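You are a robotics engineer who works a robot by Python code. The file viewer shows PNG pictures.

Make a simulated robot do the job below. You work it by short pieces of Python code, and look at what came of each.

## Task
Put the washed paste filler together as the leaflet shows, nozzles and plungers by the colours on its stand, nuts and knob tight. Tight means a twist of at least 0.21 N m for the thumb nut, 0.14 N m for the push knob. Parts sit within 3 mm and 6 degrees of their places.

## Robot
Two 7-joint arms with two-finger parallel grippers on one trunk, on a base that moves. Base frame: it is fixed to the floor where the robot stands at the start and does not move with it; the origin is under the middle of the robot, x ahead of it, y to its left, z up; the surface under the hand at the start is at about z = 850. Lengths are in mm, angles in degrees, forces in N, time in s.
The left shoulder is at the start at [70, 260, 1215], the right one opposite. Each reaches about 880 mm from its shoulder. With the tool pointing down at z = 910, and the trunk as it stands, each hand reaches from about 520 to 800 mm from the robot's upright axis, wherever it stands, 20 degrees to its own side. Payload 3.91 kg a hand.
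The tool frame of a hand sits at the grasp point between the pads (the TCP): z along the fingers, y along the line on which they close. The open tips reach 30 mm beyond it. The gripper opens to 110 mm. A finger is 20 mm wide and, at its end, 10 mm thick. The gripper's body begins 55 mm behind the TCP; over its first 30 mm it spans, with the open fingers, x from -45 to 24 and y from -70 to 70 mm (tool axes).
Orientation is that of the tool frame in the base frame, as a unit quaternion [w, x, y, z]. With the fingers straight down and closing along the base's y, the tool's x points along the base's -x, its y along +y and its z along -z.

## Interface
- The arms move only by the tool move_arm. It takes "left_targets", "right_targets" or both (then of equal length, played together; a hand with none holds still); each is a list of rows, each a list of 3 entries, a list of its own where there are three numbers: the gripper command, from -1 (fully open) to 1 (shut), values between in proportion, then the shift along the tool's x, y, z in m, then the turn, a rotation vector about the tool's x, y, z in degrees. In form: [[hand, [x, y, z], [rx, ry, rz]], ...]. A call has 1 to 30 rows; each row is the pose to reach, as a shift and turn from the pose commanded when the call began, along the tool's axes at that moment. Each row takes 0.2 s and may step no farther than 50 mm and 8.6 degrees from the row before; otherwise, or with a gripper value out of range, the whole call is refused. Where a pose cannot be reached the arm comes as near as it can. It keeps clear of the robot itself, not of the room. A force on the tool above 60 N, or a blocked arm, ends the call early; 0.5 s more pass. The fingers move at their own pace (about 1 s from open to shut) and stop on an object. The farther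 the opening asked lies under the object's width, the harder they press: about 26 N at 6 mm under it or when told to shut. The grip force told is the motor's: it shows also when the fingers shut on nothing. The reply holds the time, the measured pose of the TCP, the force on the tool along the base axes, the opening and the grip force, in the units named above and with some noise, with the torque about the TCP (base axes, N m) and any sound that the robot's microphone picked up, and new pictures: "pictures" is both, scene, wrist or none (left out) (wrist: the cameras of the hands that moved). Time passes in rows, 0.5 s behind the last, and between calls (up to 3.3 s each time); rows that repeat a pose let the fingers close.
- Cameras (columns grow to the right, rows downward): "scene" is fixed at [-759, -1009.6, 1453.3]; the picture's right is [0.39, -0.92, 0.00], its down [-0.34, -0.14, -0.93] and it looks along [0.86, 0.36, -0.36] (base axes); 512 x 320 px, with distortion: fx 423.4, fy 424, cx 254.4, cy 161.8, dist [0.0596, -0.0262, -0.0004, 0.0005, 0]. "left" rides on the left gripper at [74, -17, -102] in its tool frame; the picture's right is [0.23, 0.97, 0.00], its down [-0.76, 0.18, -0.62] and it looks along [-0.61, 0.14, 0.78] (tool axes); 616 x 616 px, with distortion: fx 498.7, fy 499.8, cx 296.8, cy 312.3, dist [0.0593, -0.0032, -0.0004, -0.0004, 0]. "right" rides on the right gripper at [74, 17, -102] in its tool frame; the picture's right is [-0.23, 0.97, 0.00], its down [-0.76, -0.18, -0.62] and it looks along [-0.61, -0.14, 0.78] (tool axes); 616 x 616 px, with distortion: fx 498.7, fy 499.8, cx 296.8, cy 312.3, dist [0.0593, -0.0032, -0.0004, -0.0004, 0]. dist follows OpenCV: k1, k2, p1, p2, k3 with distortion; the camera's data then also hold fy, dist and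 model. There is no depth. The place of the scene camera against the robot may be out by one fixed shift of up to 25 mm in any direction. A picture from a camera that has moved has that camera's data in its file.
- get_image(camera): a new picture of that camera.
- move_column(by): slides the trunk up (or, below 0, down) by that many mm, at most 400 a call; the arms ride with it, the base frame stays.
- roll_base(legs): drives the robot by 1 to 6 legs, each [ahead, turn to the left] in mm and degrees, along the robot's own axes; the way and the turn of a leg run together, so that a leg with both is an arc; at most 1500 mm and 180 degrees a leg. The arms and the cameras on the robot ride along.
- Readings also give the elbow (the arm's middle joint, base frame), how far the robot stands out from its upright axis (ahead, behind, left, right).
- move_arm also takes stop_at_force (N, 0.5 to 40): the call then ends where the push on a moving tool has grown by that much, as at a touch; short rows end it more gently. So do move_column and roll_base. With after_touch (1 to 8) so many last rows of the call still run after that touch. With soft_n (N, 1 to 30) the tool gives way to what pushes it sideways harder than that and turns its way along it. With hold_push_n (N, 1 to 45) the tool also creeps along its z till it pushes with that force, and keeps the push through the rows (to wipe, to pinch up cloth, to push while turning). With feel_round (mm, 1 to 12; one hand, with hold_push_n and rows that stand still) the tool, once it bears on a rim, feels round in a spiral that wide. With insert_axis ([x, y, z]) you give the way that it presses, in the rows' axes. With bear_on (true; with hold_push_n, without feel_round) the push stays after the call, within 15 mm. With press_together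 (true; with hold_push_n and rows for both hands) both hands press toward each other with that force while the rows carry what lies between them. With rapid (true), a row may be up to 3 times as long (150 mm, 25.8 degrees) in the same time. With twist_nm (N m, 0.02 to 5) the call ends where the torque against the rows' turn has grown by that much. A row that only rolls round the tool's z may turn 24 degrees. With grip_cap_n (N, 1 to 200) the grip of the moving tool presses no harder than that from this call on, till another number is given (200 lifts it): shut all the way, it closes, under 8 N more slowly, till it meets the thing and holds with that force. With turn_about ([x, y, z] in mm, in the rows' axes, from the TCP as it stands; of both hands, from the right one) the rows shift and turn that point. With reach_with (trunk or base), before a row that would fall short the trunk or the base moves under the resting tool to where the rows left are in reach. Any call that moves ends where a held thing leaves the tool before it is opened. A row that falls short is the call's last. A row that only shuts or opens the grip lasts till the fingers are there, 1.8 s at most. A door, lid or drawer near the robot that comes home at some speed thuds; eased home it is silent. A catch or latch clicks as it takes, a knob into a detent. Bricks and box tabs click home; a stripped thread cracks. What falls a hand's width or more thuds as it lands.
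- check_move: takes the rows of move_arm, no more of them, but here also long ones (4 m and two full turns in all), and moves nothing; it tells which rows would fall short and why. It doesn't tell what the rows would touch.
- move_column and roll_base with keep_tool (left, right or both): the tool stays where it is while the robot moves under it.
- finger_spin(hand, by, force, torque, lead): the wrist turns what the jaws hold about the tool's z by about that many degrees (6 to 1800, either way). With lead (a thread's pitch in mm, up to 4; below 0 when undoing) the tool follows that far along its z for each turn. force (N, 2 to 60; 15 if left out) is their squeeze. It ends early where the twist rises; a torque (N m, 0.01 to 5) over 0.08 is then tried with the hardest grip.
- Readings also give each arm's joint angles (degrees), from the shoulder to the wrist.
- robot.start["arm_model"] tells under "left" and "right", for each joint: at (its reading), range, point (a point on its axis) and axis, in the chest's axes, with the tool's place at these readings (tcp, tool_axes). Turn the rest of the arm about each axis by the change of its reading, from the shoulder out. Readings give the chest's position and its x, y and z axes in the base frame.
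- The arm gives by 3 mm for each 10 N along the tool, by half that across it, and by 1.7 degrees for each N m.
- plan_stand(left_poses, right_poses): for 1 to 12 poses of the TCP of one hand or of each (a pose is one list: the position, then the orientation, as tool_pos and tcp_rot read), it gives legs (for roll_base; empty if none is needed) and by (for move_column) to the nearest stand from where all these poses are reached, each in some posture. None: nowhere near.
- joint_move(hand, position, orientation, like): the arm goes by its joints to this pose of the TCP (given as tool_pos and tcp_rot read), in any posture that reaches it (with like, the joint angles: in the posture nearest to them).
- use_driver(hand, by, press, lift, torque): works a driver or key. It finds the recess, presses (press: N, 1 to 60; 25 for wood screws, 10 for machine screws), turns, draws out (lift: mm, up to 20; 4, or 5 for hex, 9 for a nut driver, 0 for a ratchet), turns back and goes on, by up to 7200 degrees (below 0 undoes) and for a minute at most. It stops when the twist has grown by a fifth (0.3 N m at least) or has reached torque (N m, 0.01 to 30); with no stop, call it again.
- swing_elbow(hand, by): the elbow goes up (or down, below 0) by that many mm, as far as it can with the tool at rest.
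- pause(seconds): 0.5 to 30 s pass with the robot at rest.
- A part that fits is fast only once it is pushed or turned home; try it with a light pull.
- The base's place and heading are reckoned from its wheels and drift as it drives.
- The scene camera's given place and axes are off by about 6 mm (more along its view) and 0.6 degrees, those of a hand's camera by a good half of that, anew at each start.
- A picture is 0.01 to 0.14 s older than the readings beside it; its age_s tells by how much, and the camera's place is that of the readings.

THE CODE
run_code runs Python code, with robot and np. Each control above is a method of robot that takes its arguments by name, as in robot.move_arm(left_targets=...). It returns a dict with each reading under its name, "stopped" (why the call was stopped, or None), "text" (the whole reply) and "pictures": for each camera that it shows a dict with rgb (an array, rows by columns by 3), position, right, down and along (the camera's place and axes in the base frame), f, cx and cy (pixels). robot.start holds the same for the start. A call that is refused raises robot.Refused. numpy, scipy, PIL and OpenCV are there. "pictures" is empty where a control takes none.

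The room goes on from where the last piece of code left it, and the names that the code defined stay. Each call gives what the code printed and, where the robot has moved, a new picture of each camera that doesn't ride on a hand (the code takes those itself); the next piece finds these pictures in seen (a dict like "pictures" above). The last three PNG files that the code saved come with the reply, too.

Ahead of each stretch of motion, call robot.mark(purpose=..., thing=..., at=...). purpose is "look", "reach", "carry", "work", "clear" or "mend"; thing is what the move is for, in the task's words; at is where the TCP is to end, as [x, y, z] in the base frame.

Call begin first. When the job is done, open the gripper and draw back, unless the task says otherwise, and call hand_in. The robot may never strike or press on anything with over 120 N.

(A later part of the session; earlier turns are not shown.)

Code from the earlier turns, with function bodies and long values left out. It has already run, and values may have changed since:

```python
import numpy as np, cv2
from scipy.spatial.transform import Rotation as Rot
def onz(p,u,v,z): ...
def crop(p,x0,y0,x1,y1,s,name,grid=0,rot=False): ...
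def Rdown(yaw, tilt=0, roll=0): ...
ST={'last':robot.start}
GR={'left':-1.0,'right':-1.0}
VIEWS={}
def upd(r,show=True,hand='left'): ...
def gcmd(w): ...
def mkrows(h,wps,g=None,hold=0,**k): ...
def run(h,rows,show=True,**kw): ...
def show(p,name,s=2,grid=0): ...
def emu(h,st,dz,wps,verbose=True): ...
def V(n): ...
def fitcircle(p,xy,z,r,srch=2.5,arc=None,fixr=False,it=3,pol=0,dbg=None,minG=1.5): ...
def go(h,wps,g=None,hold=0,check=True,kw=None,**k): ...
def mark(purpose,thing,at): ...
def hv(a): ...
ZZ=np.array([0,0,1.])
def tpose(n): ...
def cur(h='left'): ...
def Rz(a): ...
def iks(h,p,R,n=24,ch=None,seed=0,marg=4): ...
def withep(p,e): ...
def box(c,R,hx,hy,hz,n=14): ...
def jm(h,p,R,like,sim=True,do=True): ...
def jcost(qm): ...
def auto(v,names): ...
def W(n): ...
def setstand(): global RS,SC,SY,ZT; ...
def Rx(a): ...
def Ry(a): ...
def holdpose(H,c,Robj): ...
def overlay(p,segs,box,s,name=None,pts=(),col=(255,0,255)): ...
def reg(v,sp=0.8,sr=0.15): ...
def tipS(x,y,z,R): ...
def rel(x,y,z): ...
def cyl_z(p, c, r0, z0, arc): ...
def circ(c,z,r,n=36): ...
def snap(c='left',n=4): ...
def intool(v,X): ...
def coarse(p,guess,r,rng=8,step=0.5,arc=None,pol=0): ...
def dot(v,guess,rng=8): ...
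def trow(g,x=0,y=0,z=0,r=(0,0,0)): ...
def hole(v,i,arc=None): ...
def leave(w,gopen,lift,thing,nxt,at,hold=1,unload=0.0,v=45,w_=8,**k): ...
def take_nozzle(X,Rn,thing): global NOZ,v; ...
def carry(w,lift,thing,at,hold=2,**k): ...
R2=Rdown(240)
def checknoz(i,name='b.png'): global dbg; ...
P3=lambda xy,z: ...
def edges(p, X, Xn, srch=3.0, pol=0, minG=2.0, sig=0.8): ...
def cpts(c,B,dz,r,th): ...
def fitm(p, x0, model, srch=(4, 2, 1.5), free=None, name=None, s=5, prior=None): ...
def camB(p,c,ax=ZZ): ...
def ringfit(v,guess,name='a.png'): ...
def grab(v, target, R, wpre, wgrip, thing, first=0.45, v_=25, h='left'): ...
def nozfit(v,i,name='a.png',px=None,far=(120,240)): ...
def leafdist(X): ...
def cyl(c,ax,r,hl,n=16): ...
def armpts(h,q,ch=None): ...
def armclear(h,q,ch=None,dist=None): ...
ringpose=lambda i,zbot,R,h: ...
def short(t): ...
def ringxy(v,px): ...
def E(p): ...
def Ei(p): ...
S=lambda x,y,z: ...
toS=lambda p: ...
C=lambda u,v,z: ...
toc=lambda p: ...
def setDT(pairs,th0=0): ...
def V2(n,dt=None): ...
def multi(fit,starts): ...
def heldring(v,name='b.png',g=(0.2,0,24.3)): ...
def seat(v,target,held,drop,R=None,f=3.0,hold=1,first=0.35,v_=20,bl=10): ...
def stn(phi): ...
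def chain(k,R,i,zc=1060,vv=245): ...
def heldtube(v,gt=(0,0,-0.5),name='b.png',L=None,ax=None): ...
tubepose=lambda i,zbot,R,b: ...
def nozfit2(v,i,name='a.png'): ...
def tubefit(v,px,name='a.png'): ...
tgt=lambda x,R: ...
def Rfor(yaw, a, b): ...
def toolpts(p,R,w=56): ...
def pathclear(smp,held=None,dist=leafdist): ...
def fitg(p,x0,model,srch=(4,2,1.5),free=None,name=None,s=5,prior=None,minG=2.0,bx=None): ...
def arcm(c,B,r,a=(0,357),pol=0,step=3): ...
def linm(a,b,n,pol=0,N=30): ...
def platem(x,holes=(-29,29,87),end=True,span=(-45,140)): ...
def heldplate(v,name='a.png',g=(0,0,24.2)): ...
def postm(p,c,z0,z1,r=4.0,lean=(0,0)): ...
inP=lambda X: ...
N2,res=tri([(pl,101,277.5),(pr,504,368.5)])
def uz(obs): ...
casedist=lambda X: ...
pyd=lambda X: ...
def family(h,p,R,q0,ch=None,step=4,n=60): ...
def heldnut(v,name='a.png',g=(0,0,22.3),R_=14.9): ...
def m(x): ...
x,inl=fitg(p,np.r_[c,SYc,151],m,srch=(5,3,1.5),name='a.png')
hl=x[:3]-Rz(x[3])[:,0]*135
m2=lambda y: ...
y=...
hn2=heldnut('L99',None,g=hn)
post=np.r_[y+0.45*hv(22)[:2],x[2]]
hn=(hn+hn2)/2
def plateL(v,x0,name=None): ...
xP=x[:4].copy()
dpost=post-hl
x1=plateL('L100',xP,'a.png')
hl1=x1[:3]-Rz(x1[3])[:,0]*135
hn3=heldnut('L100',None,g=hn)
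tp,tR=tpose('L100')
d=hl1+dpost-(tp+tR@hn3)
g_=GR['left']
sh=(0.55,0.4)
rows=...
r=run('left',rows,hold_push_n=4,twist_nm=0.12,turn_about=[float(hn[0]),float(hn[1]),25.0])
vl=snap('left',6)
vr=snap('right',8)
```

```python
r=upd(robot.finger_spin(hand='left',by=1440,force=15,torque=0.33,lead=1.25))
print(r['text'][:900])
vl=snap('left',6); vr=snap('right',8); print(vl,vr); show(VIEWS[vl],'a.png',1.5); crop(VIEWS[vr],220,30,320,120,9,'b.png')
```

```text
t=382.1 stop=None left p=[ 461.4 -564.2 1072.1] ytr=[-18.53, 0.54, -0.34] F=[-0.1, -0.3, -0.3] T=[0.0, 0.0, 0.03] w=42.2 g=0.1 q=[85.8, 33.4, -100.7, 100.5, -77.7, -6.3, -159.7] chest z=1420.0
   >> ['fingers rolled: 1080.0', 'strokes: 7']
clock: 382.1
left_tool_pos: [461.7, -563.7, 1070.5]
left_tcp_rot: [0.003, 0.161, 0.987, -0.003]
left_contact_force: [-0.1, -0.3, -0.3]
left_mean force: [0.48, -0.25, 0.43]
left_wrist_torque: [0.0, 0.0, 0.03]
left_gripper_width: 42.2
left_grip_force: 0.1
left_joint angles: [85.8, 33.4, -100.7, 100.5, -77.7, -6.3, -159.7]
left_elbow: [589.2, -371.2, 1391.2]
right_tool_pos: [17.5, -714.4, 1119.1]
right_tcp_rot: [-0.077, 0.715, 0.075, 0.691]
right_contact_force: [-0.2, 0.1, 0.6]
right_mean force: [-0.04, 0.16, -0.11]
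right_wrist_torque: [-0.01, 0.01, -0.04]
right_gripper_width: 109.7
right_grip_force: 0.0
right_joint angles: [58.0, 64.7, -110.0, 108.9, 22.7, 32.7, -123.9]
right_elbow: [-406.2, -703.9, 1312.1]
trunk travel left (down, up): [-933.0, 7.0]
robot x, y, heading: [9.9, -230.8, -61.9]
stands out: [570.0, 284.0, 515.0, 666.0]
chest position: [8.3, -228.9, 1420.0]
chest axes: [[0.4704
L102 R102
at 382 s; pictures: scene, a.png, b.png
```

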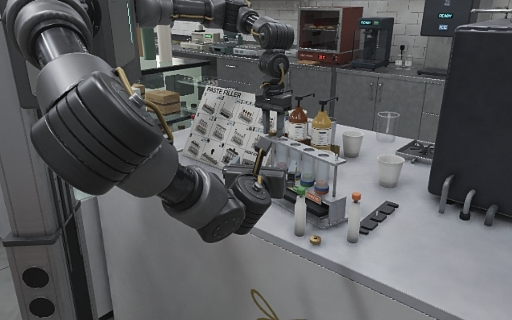

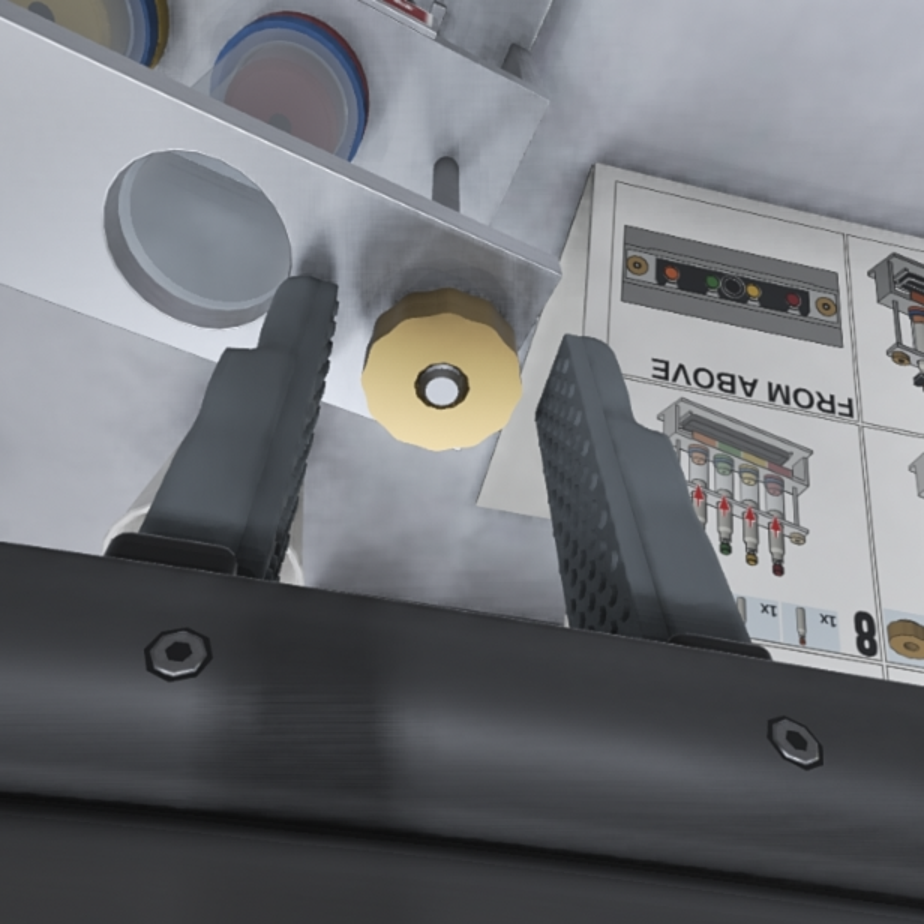

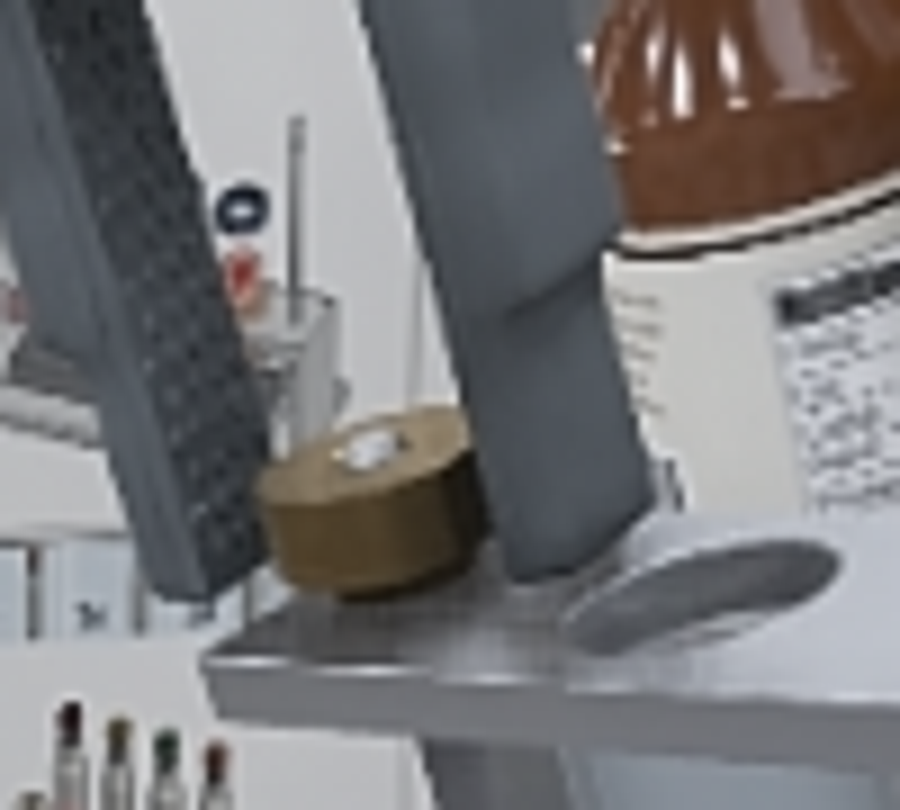

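```python
print(r['text'][880:]); print(r['stopped'])
def nutfit(v,g,name=None):
    p=V(v); B=camB(p,g)
    m=lambda x:[(x[:3],B,0,5.1,(0,357),0),(x[:3],B,0,14.9,(-80,80),0),(x[:3],B,0,14.9,(110,250),0),(x[:3],B,-10.2,14.9,(-50,50),0)]
    x,inl=multi(lambda s:fitm(p,s,m,srch=(3,2,1.5)),[g+B[:,0]*d for d in np.arange(-3,3.1,1)])
    x,inl=fitm(p,x,m,srch=(1.5,),name=name,s=6); return x,inl
for v in ('L101','L102'):
    p=V(v); tp,tR=tpose(v)
    def m(x):
        B=Rz(x[3]); c=x[:3]; ex,ey=B[:,0],B[:,1]
        return [arcm(c-ex*87,B,16.39),linm(c-ex*147-ey*22.66,c-ex*50-ey*22.66,-ey,0,60),linm(c-ex*100+ey*22.66,c-ex*45+ey*22.66,ey,0,40)]
    x,inl=multi(lambda s:fitg(p,s,m,srch=(5,3,1.5)),[xP+np.r_[a,b,0,0] for a in (-1.5,0,1.5) for b in (-1.5,0,1.5)]); n_,i2=nutfit(v,tp+tR@np.array([0,0,20.]))
    print(v,'plate',x.round(2),inl,'nut',n_.round(2),i2,'nut top over plate',round(n_[2]-x[2],2),'tips over plate',round(tp[2]-30-x[2],2),'nut in tool',intool(v,n_).round(2))
```

```text
chest axes: [[0.4704, -0.8824, -0.0001], [0.8824, 0.4704, 0.0002], [-0.0001, -0.0002, 1.0]]
stops so far: 1
fingers rolled: 1080.0
strokes: 7
None
L101 plate [ 394.4  -681.22 1038.72 -119.52] 0.9 nut [ 462.78 -563.74 1054.93] 0.73 nut top over plate 16.2 tips over plate 6.68 nut in tool [ 0.46  0.15 20.47]
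L102 plate [ 393.83 -682.13 1040.27 -119.64] 0.83 nut [ 461.96 -564.7  1053.41] 0.71 nut top over plate 13.14 tips over plate 2.21 nut in tool [-0.6  -0.03 19.08]
at 382 s; pictures: none, as the robot has not moved
```

```python
r=upd(robot.finger_spin(hand='left',by=540,force=15,torque=0.33,lead=1.25))
print(r['text'][-400:])
vl=snap('left',6); vr=snap('right',8); print(vl,vr); show(VIEWS[vl],'a.png',1.5); crop(VIEWS[vr],220,30,320,120,9,'b.png')
```

```text
t=426.8 stop=None left p=[ 461.  -564.9 1069.5] ytr=[161.41, -0.54, 0.33] F=[-0.7, -0.2, -0.3] T=[0.01, 0.03, 0.02] w=42.2 g=0.1 q=[80.2, 33.8, -91.5, 99.3, -84.3, -9.8, 18.6] chest z=1420.0
   >> ['fingers rolled: 540.0', 'strokes: 5']
oint angles: [57.9, 64.7, -110.0, 108.9, 22.7, 32.7, -123.9]
right_elbow: [-406.2, -703.9, 1312.1]
trunk travel left (down, up): [-931.0, 9.0]
robot x, y, heading: [9.9, -230.8, -61.9]
stands out: [576.0, 284.0, 512.0, 666.0]
chest position: [8.4, -228.9, 1420.0]
chest axes: [[0.4704, -0.8824, -0.0002], [0.8824, 0.4704, 0.0001], [0.0, -0.0002, 1.0]]
stops so far: 1
fingers rolled: 540.0
strokes: 5
L103 R103
at 427 s; pictures: scene, a.png, b.png
```

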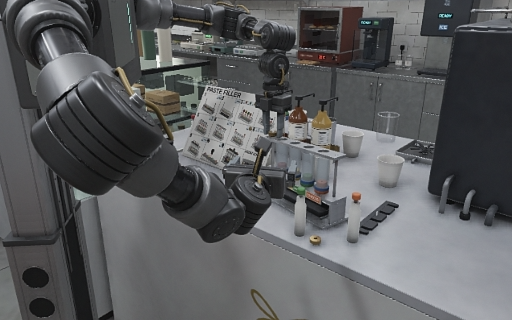

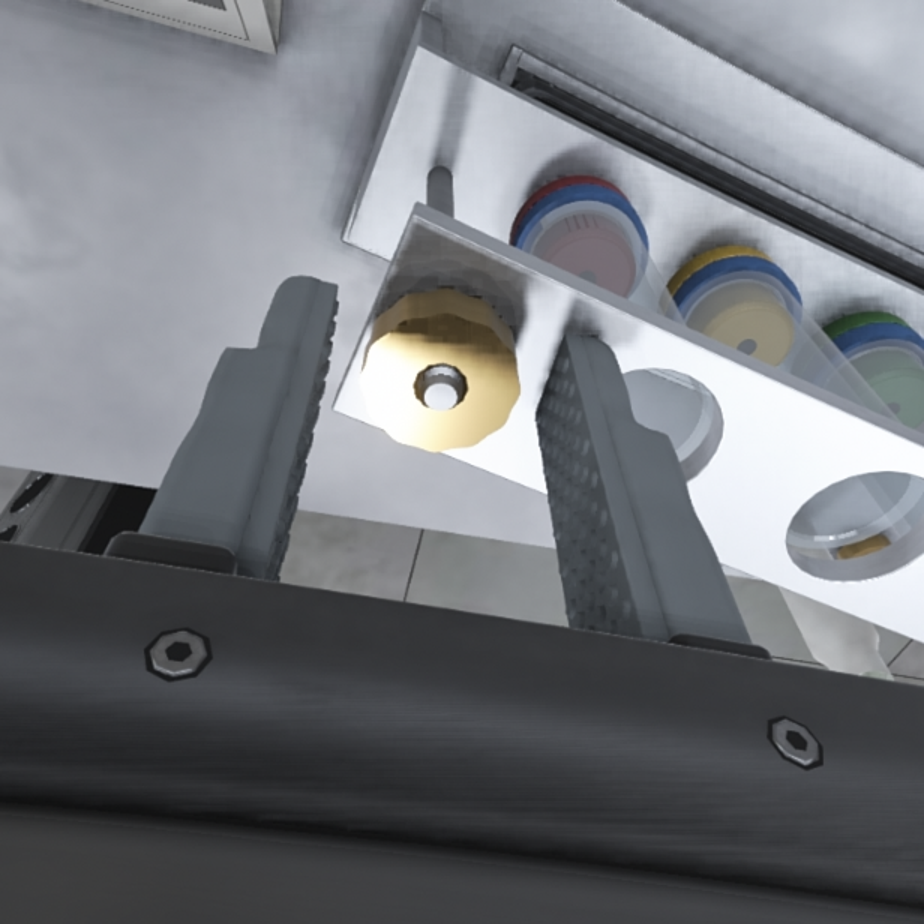

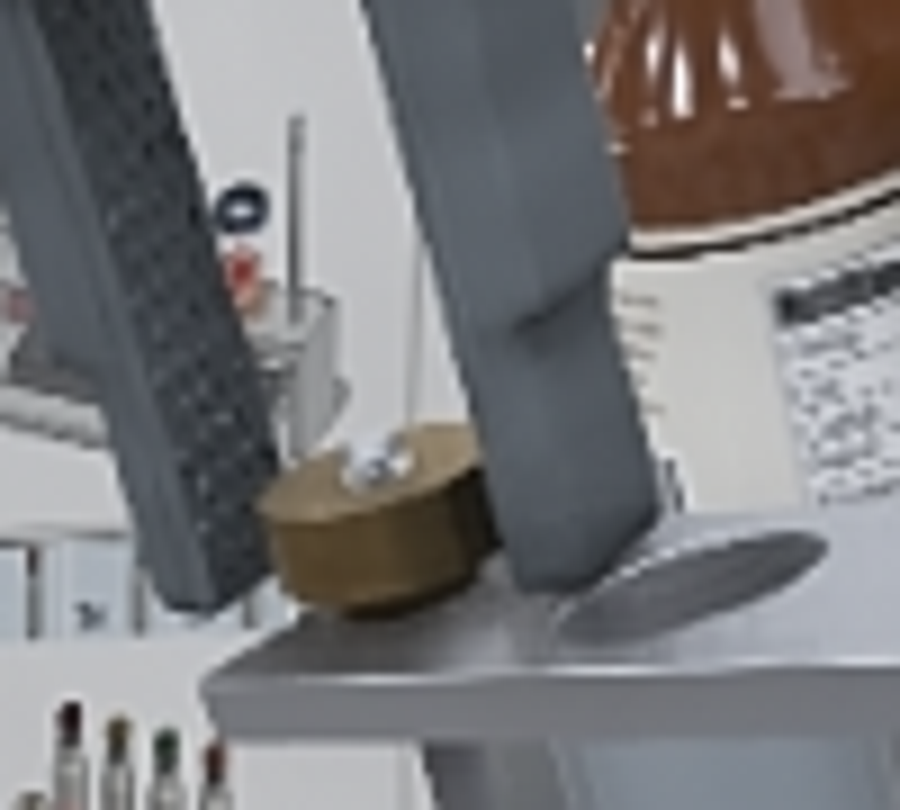

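```python
crop(VIEWS['R103'],200,0,580,260,2.7,'a.png'); crop(VIEWS['R102'],200,0,580,260,2.7,'b.png'); crop(VIEWS['R101'],200,0,580,260,2.7,'c.png')
```

```text
at 427 s; pictures: a.png, b.png, c.png
```

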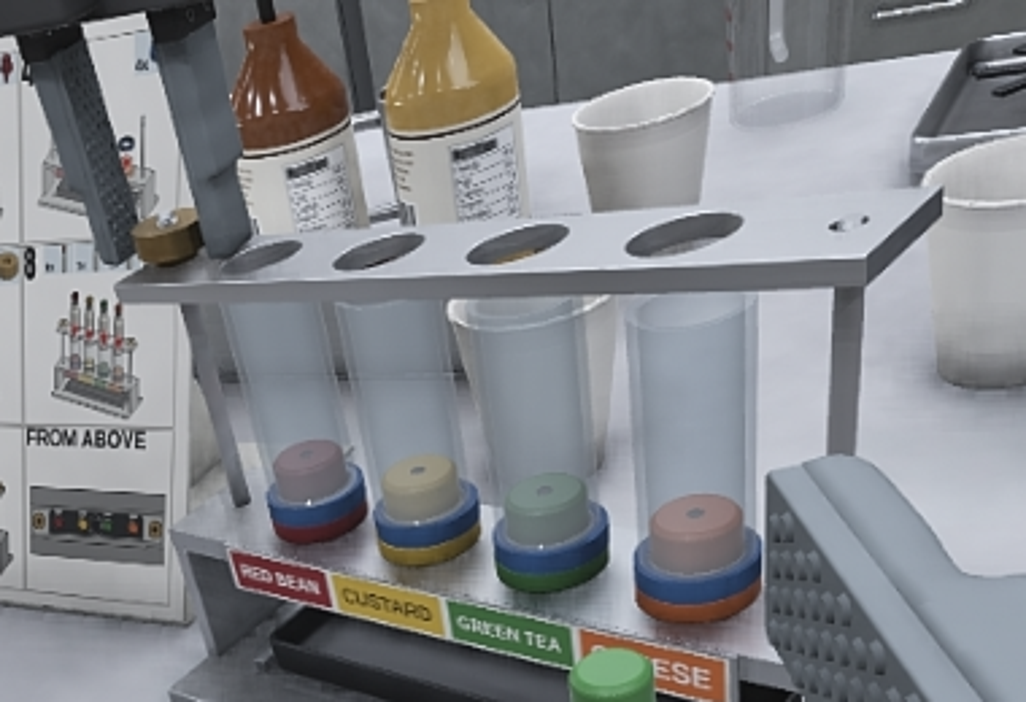

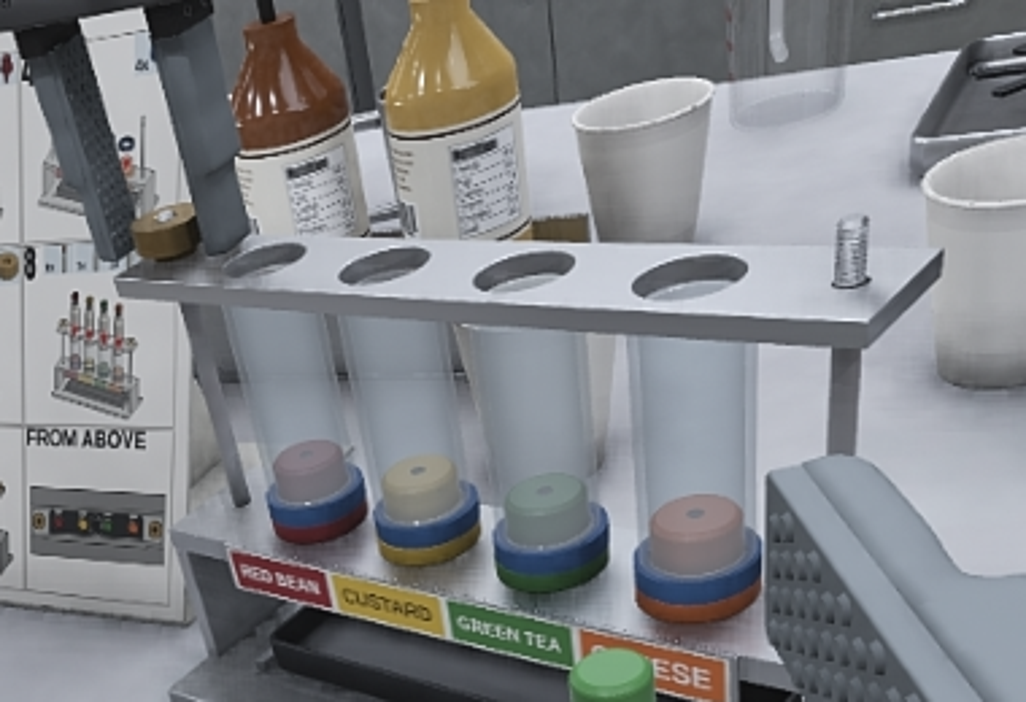

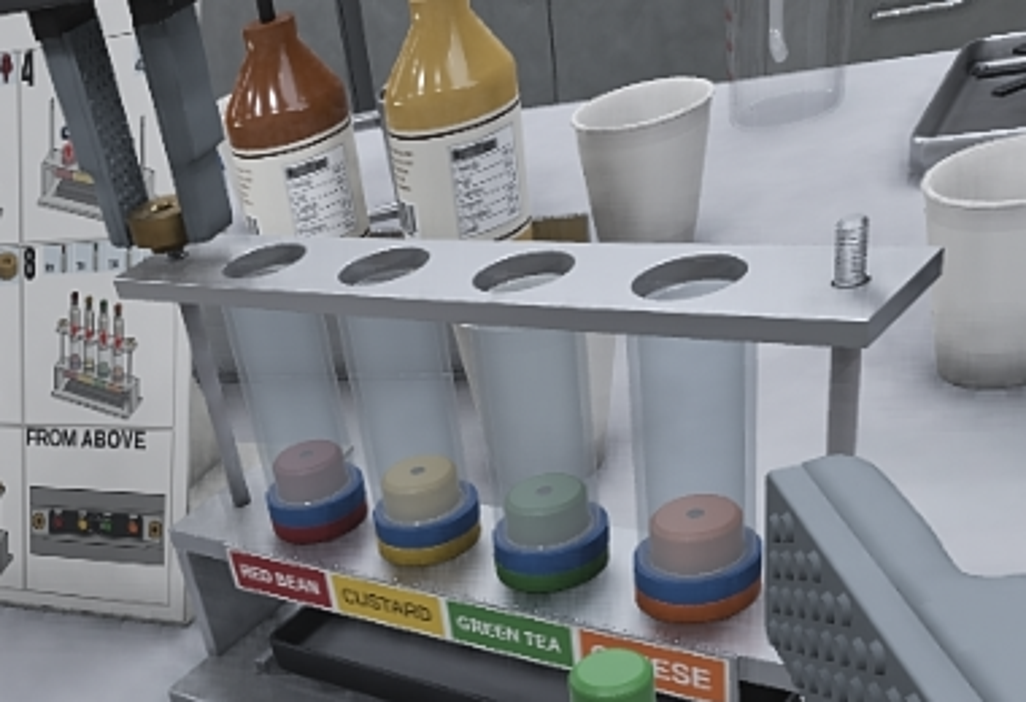

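```python
gN=gcmd(23.0); gO=gcmd(42)
def rollrows(g,a0,a1,z0=0.,z1=None,xy=(0,0),step=22):
    z1=z0 if z1 is None else z1; D=abs(a1-a0); s=np.sign(a1-a0)
    n=1
    prof=lambda n:np.minimum(1,np.minimum((np.arange(n)+1)*0.5,(n-np.arange(n))*0.45))
    while prof(n).sum()*step<D: n+=1
    f=np.cumsum(prof(n))/prof(n).sum()
    return [trow(g,xy[0],xy[1],z0+(z1-z0)*k,(0,0,a0+s*D*k)) for k in f]
print(ST['last']['left_joint angles'])
rows=[trow(gO,0,0,-1.5),trow(gN,0,0,-1.5)]+rollrows(gN,0,-145,-1.5,-2.0)
print(len(rows),robot.check_move(left_targets=rows)['text'][:200])
mark('mend','thumb nut',cur('left')[0]+ZZ*2)
r=run('left',rows,twist_nm=0.3)
vr=snap('right',8); print(vr); crop(VIEWS[vr],200,0,580,260,2.7,'a.png'); print(r["left joints allow a turn about the tool's z of"])
```

```text
[80.2, 33.8, -91.5, 99.3, -84.3, -9.8, 18.6]
10 every row is in reach
t=429.6 stop=None left p=[ 460.1 -564.6 1071.5] ytr=[-53.59, 0.7, 0.12] F=[-1.3, 0.6, 2.1] T=[0.06, 0.01, -0.02] w=27.2 g=15.3 q=[88.9, 32.7, -106.4, 101.1, -73.5, -4.9, 166.4] chest z=1421.8
R104
[350.0, 0.0]
at 430 s; pictures: scene, a.png
```

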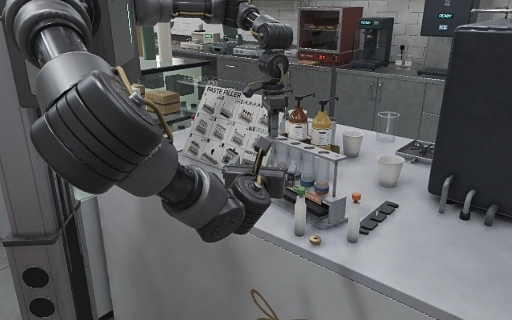

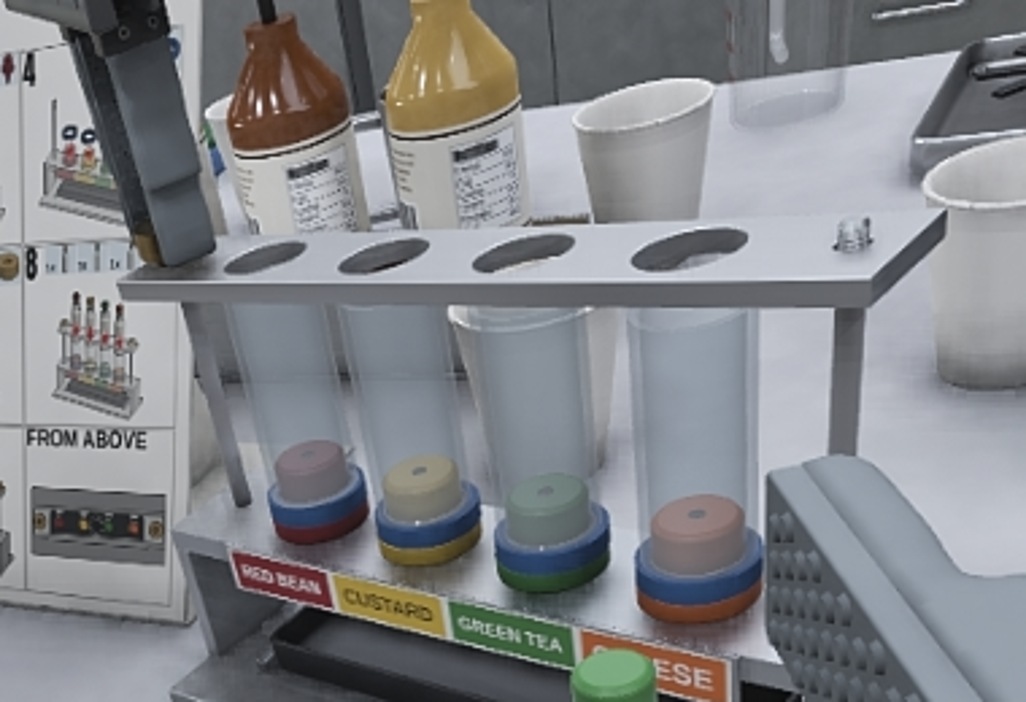

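```python
rows=[trow(gO)]+rollrows(gO,0,300,step=24)+[trow(gN,r=(0,0,300))]
print(len(rows),robot.check_move(left_targets=rows)['text'][:200]); r=run('left',rows)
rows=rollrows(gN,0,-300,0,-1.0,step=22); print(len(rows),robot.check_move(left_targets=rows)['text'][:200]); r=run('left',rows,twist_nm=0.3)
vr=snap('right',8); print(vr); crop(VIEWS[vr],200,0,580,260,2.7,'a.png'); crop(VIEWS[vr],490,60,560,140,11,'b.png')
```

```text
16 every row is in reach
t=434.5 stop=None left p=[ 461.6 -563.8 1071.4] ytr=[6.45, 0.42, -0.39] F=[-1.5, 2.6, -0.6] T=[0.02, -0.02, -0.01] w=28.8 g=25.0 q=[100.3, 28.0, -126.9, 103.1, -57.0, 1.4, -128.9] chest z=1419.6
15 every row is in reach
t=438.0 stop=None left p=[ 461.  -564.6 1071.7] ytr=[-53.51, 0.77, 0.32] F=[1.1, -1.7, 1.0] T=[-0.05, 0.0, -0.01] w=28.9 g=24.7 q=[88.1, 32.8, -105.2, 100.9, -74.5, -5.4, 166.2] chest z=1423.7
R105
at 438 s; pictures: scene, a.png, b.png
```

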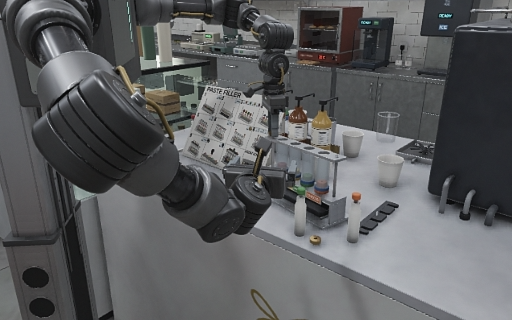

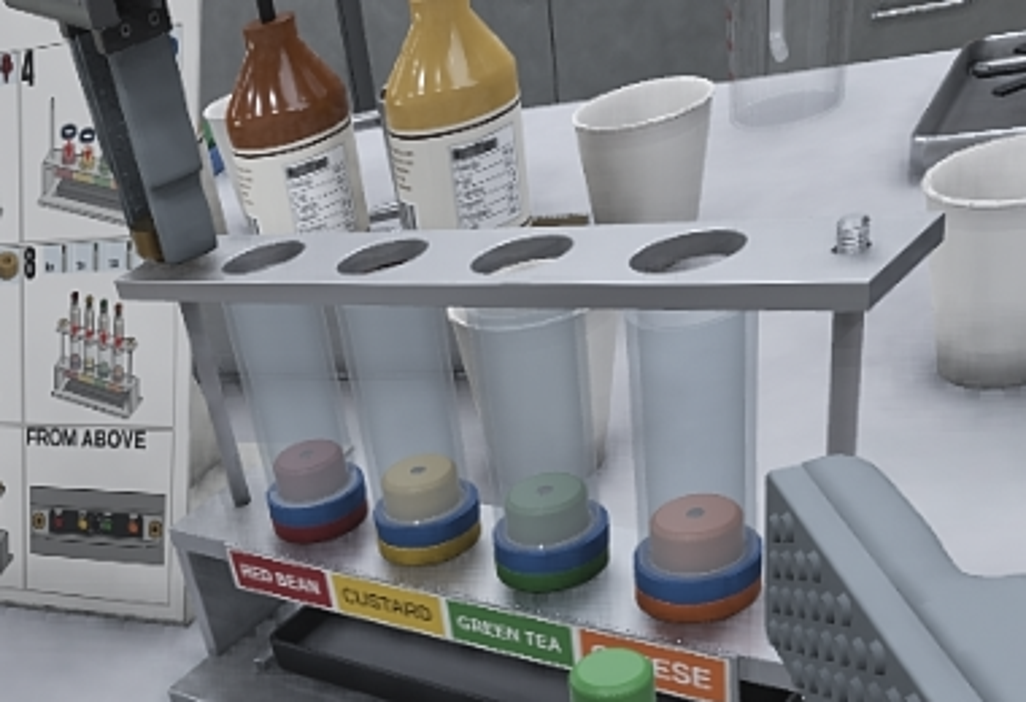

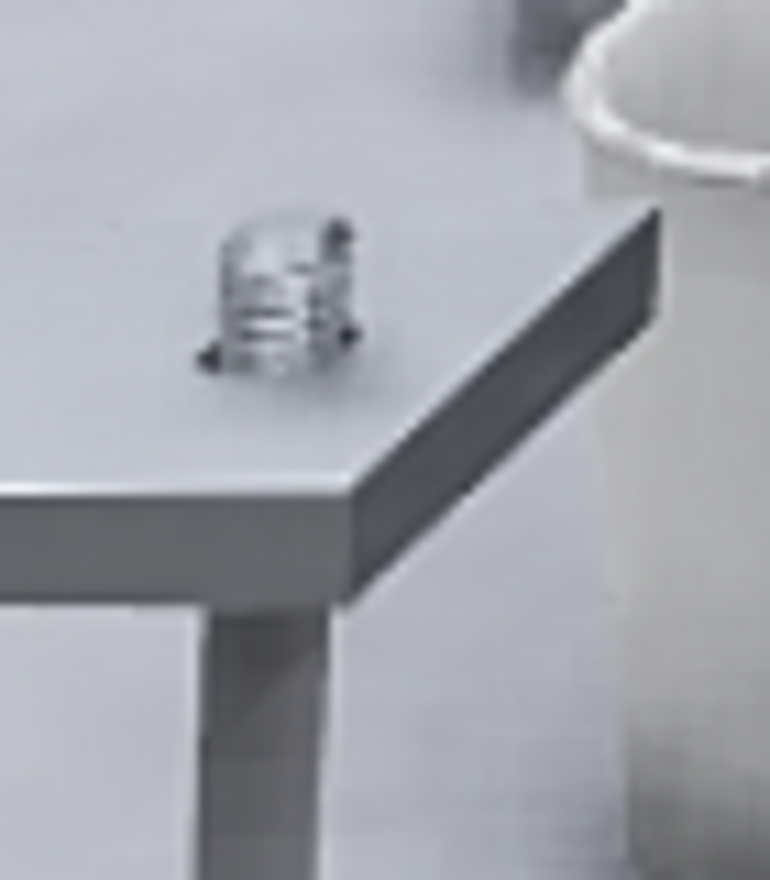

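```python
x0,y0,h0=ST['last']['robot x, y, heading']; st=(x0,y0,h0); pr0,Rr0=cur('right'); print(pr0,Rr0.round(2)); PR_=S(135,0,0); print(PR_)
for yaw in (200,220,240):
    R=Rdown(yaw)
    for dz in (0,-50):
        w=[(pr0+ZZ*dz,Rr0),(P3(N2,1130),Rdown(yaw-10,-25)),(P3(PR_,1125),R),(P3(PR_,1070),R),(P3(PR_,1110),R),(P3(N2,1060),Rdown(220)),(P3(N2,884),Rdown(220)),(P3(N2,1100),Rdown(220)),(P3(PR_,1125),R),(P3(PR_,1070),R)]
        print(yaw,dz,short(emu('right',st,dz,w)))
for m_,q in iks('right',P3(PR_,1075),Rdown(220),n=40)[::5]: print(q.round(),round(m_))
```

```text
[  18.28988265 -714.76661319 1120.94996706] [[ 0.04  0.21  0.98]
 [-0.   -0.98  0.21]
 [ 1.   -0.01 -0.03]]
[ 329.45088728 -798.83479727    0.        ]
200 0  would fall short: row 4, 10 (row 4: joint 2, 3 at its end (1 is at the shoulder); short by 28.0 mm and 0.0 degrees; another posture of the 
200 -50 ok
220 0  would fall short: row 4, 10 (row 4: joint 2, 3 at its end (1 is at the shoulder); short by 28.0 mm and 0.0 degrees; another posture of the 
220 -50 ok
240 0  would fall short: row 4, 10 (row 4: joint 2, 3 at its end (1 is at the shoulder); short by 27.0 mm and 0.0 degrees; another posture of the 
240 -50 ok
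[ 68. -18. -12.  18. -49. -85. 148.] 5
at 438 s; pictures: scene
```

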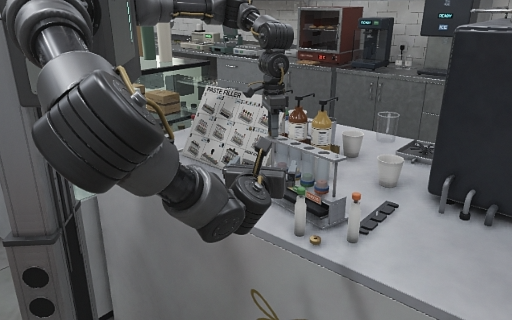

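```python
def stn(phi): return (x0,y0,-17.7-phi)
PL_=S(-135,0,0); p0,R0=cur('left')
for phi in (54,57,60,64):
    for dz in (0,-60):
        R=Rdown(262)
        w=[(S(0,0,1110),Rdown(280)),(S(100,0,1110),R2),(S(110,0,1065),R2),(S(100,-40,1100),R2),(P3(N2,1040),R),(P3(N2,884),R),(P3(N2,1095),R),(P3(PR_,1120),Rdown(290)),(P3(PR_,1070),Rdown(290)),(P3(PR_,1110),Rdown(290)),(P3(PL_,1110),Rdown(280)),(P3(PL_,1070),Rdown(280))]
        print(phi,dz,short(emu('left',stn(phi),dz,w)))
```

```text
54 0 would fall short: row 6 (row 6: joint 2, 3 at its end (1 is at the shoulder); short by 8.0 mm and 0.0 degrees; another posture of the arm re
54 -60 ok
57 0 ok
57 -60 ok
60 0 ok
60 -60 ok
64 0 ok
64 -60 ok
at 438 s; pictures: scene
```

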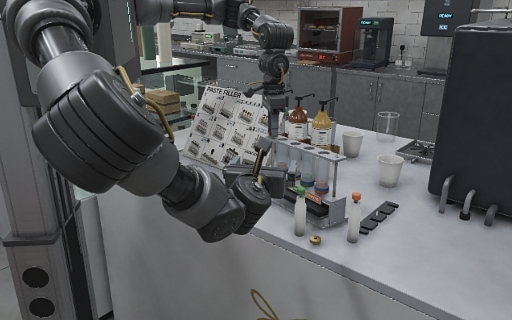

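```python
B0=np.array([x0,y0,0]); tg=S(100,0,1108); pre=Rz(16)@(tg-B0)+B0; print(pre,toS(pre)); g62=gcmd(62)
p0,R0=cur('left'); rows=[trow(gcmd(42))]+mkrows('left',[(p0+ZZ*38,R0,gcmd(44),16),(pre,Rdown(256.4),g62)],g=gcmd(42))
t=robot.check_move(left_targets=rows)['text']; print(len(rows),t[:100])
if 'every row' in t:
    mark('mend','clamp plate',S(110,0,1070)); r=run('left',rows)
    r=upd(robot.roll_base(legs=[[0,-16]])); ST['epoch']=5; print(r['robot x, y, heading'])
    vl=snap('left',8); vr=snap('right',8); print(vl,vr); show(VIEWS[vl],'a.png',1.5,grid=50); show(VIEWS[vr],'b.png',1.5,grid=50)
```

```text
[ 481.7737302  -654.70728724 1108.        ] [ -65.37612437   61.8417044  1108.        ]
10 every row is in reach
t=441.1 stop=None left p=[ 481.5 -655.1 1109.2] ytr=[-103.87, 0.11, -0.15] F=[-0.7, 0.8, 0.7] T=[0.02, 0.0, 0.02] w=61.8 g=0.1 q=[97.5, 20.8, -116.0, 78.7, -68.3, 11.4, 106.5] chest z=1417.9
t=442.6 stop=None left p=[ 348.3 -768.6 1107.9] ytr=[-119.63, 0.11, -0.11] F=[0.2, 0.2, 0.5] T=[-0.04, 0.0, -0.01] w=61.8 g=0.1 q=[97.4, 20.8, -116.0, 78.7, -68.2, 11.3, 106.5] chest z=1418.4
[9.2, -229.2, -77.8]
L106 R106
at 443 s; pictures: scene, a.png, b.png
```

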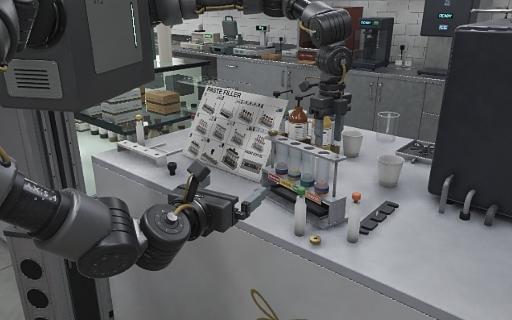

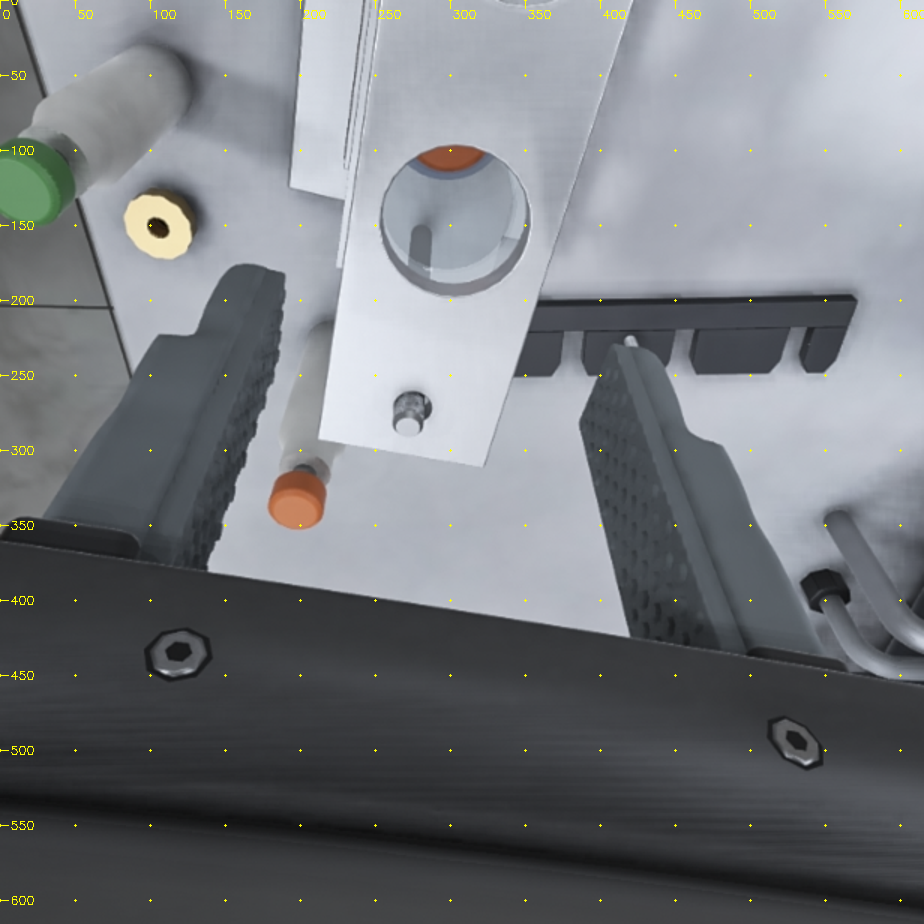

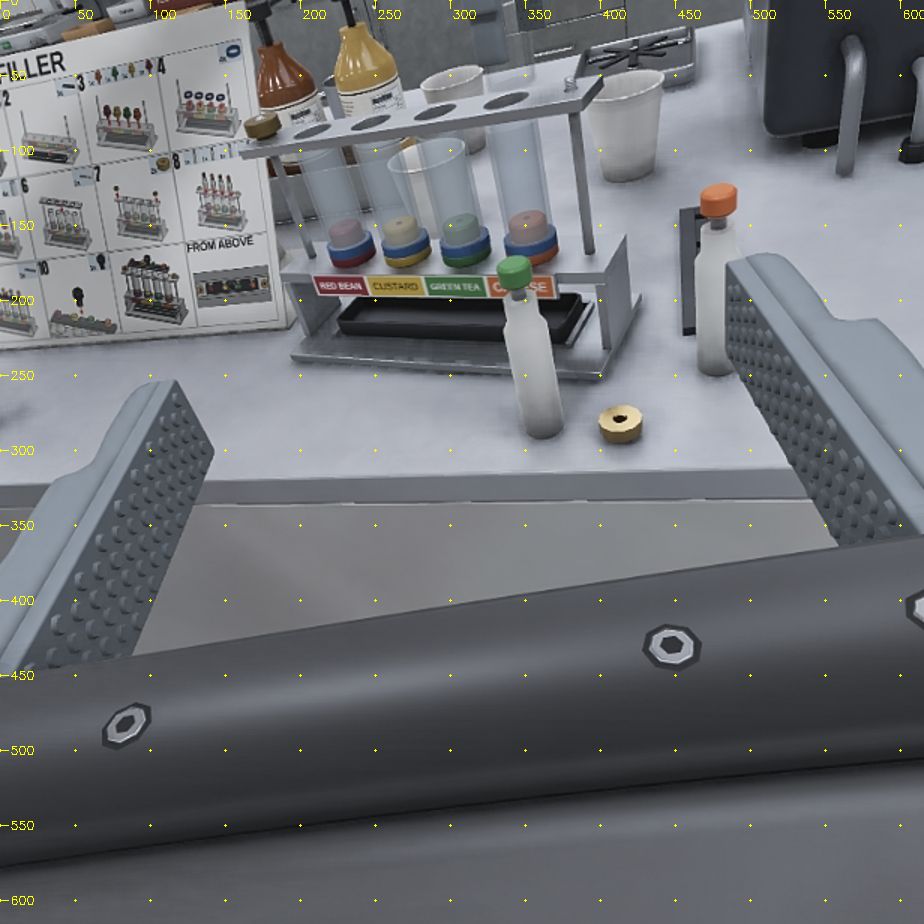

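```python
p=V('L106'); p12=dict(p); p12['rgb']=grab('left',16)['rgb']; p=p12
def m(x):
    B=Rz(x[3])@Rot.from_euler('y',-1.9,degrees=True).as_matrix(); c=x[:3]; ex,ey=B[:,0],B[:,1]   # c: centre of the right end hole
    return [arcm(c-ex*48,B,16.39),arcm(c,B,4.82,(70,290),step=8),linm(c+ex*14.65-ey*20,c+ex*14.65+ey*20,ex,0,30)]+[linm(c-ex*80+ey*s*22.66,c+ex*12+ey*s*22.66,ey*s,0,50) for s in (-1,1)]
g=onz(p,275,272,1047.7); x,inl=fitg(p,np.r_[g,-119.5],m,srch=(5,3,1.5),name='a.png'); print(x.round(2),inl); hR=x[:3]; PBw=Rz(x[3])
for zt in (1054.5,1055.5):
    o=fitcircle(p,onz(p,272.5,284,zt),zt,3.0,srch=0.8); print(zt,'tip',(PBw.T@(o['c']-hR)).round(2),round(o['r'],2),o['inl'])
y,inl=fitg(p,hR[:2],lambda y:postm(p,y,1048.5,1053.5,3.95),srch=(2,1.2)); print('post sides',(PBw.T@(np.r_[y,hR[2]]-hR)).round(2),inl)
y2,inl=fitg(p,hR[:2],lambda y:postm(p,y,933,965,3.95)+[arcm(np.r_[y,929.9],camB(p,hR),4,(-60,60),step=10)],srch=(3,1.5),minG=1.0); print('post foot',(PBw.T@(np.r_[y2,hR[2]]-hR)).round(2),inl)
overlay(p,[circ(hR,hR[2],4.82,60),circ(hR,hR[2],3.95,40),circ(hR,1055,3.0,40)],(250,250,300,300),18,'b.png'); crop(grab('right',16),360,35,410,80,18,'c.png')
```

```text
[ 330.92 -798.78 1047.55 -119.01] 0.78
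1054.5 tip [ 1.49 -0.75  6.95] 3.11 0.8333333333333334
1055.5 tip [ 0.78 -0.84  7.95] 3.09 0.8444444444444444
post sides [146.76  25.92   0.  ] 0.0
post foot [ 1.15 -1.03  0.  ] 0.94
at 443 s; pictures: a.png, b.png, c.png
```

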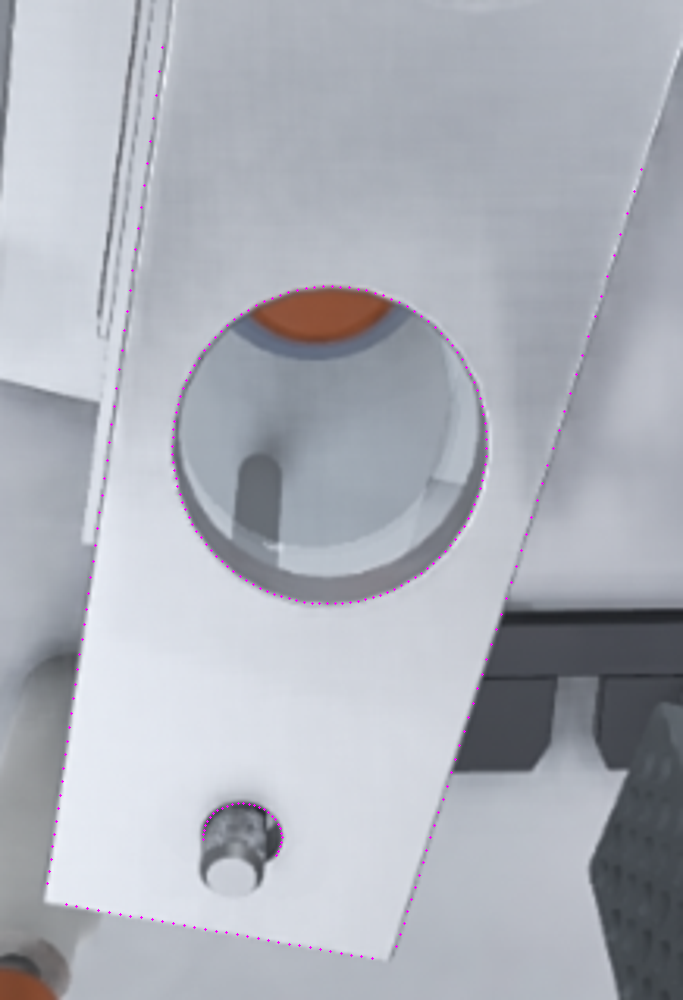

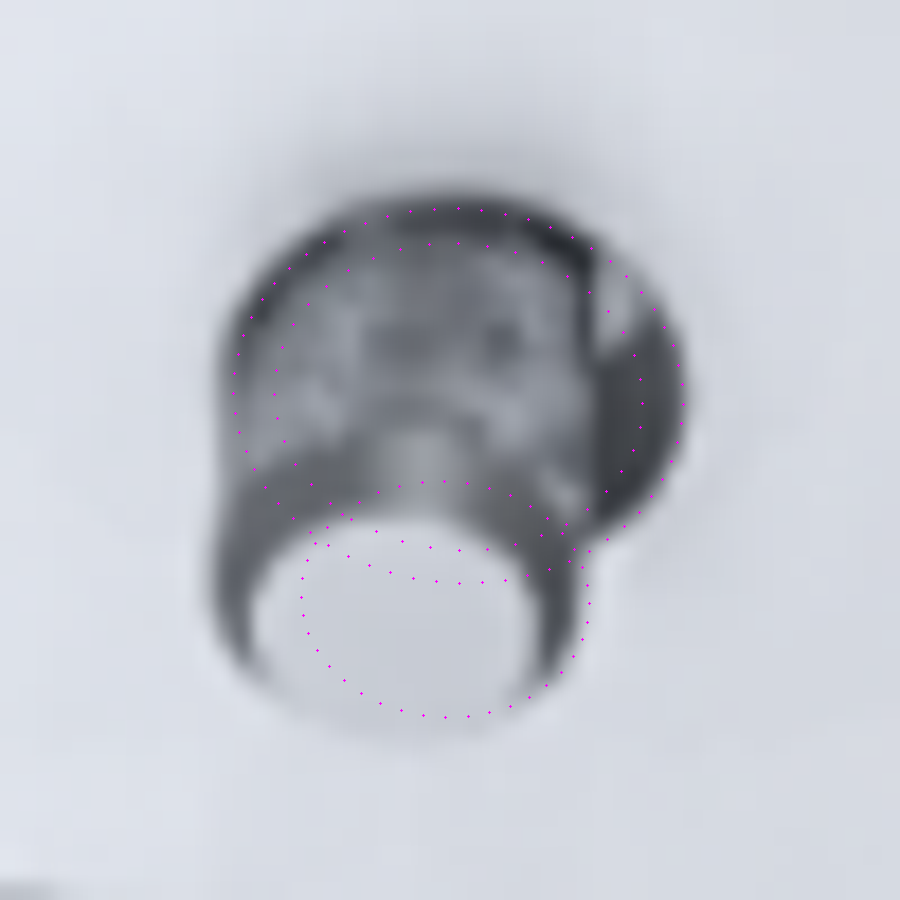

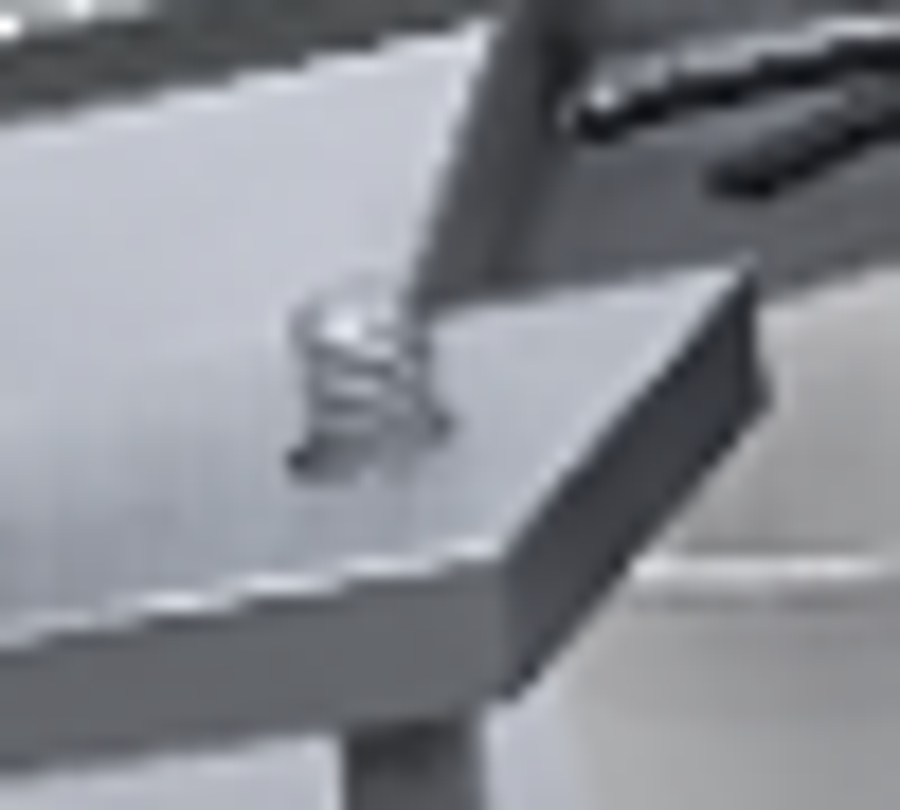

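```python
tp,tR=tpose('L106'); p0,R0=cur('left'); Rf=Rdown(x[3]+360)
end=hR+PBw@np.array([-25,-6.0,0])+ZZ*(-0.8+30-3.5); end=p0+(end-tp); mid=end+PBw@np.array([0,4.5,0])+ZZ*4
r=go('left',[(mid,Rf,None,6),(end,Rf)],v=18,hold=1)
vl=snap('left',10); print(vl); p=V(vl)
x2,inl=fitg(p,x,lambda x:[m(x)[i] for i in (0,1,2)]+[linm(x[:3]+Rz(x[3])@[-85,s*22.66,-2.8],x[:3]+Rz(x[3])@[-45,s*22.66,-1.5],Rz(x[3])[:,1]*s,0,30) for s in (-1,1)],srch=(5,3,1.5),name='a.png'); print(x2.round(2),inl)
tp,tR=tpose(vl); rel=Rz(x2[3]).T@(tp-x2[:3]); print('TCP in plate frame',rel.round(2),'gap',round(rel[1]+31.25-23,2),'overlap',round(30-rel[2]-0.8,2)); show(VIEWS[vl],'b.png',1.5)
```

```text
t=443.8 stop=None left p=[ 337.2 -773.5 1073.2] ytr=[-119.08, 0.01, -0.18] F=[-0.2, 0.4, -0.2] T=[0.0, 0.0, -0.02] w=61.8 g=0.0 q=[93.4, 18.4, -116.4, 74.7, -66.2, 9.6, 106.2] chest z=1418.9
L107
[ 331.21 -798.17 1047.22 -119.04] 0.66
TCP in plate frame [-24.33  -6.73  25.93] gap 1.52 overlap 3.27
at 444 s; pictures: scene, a.png, b.png
```

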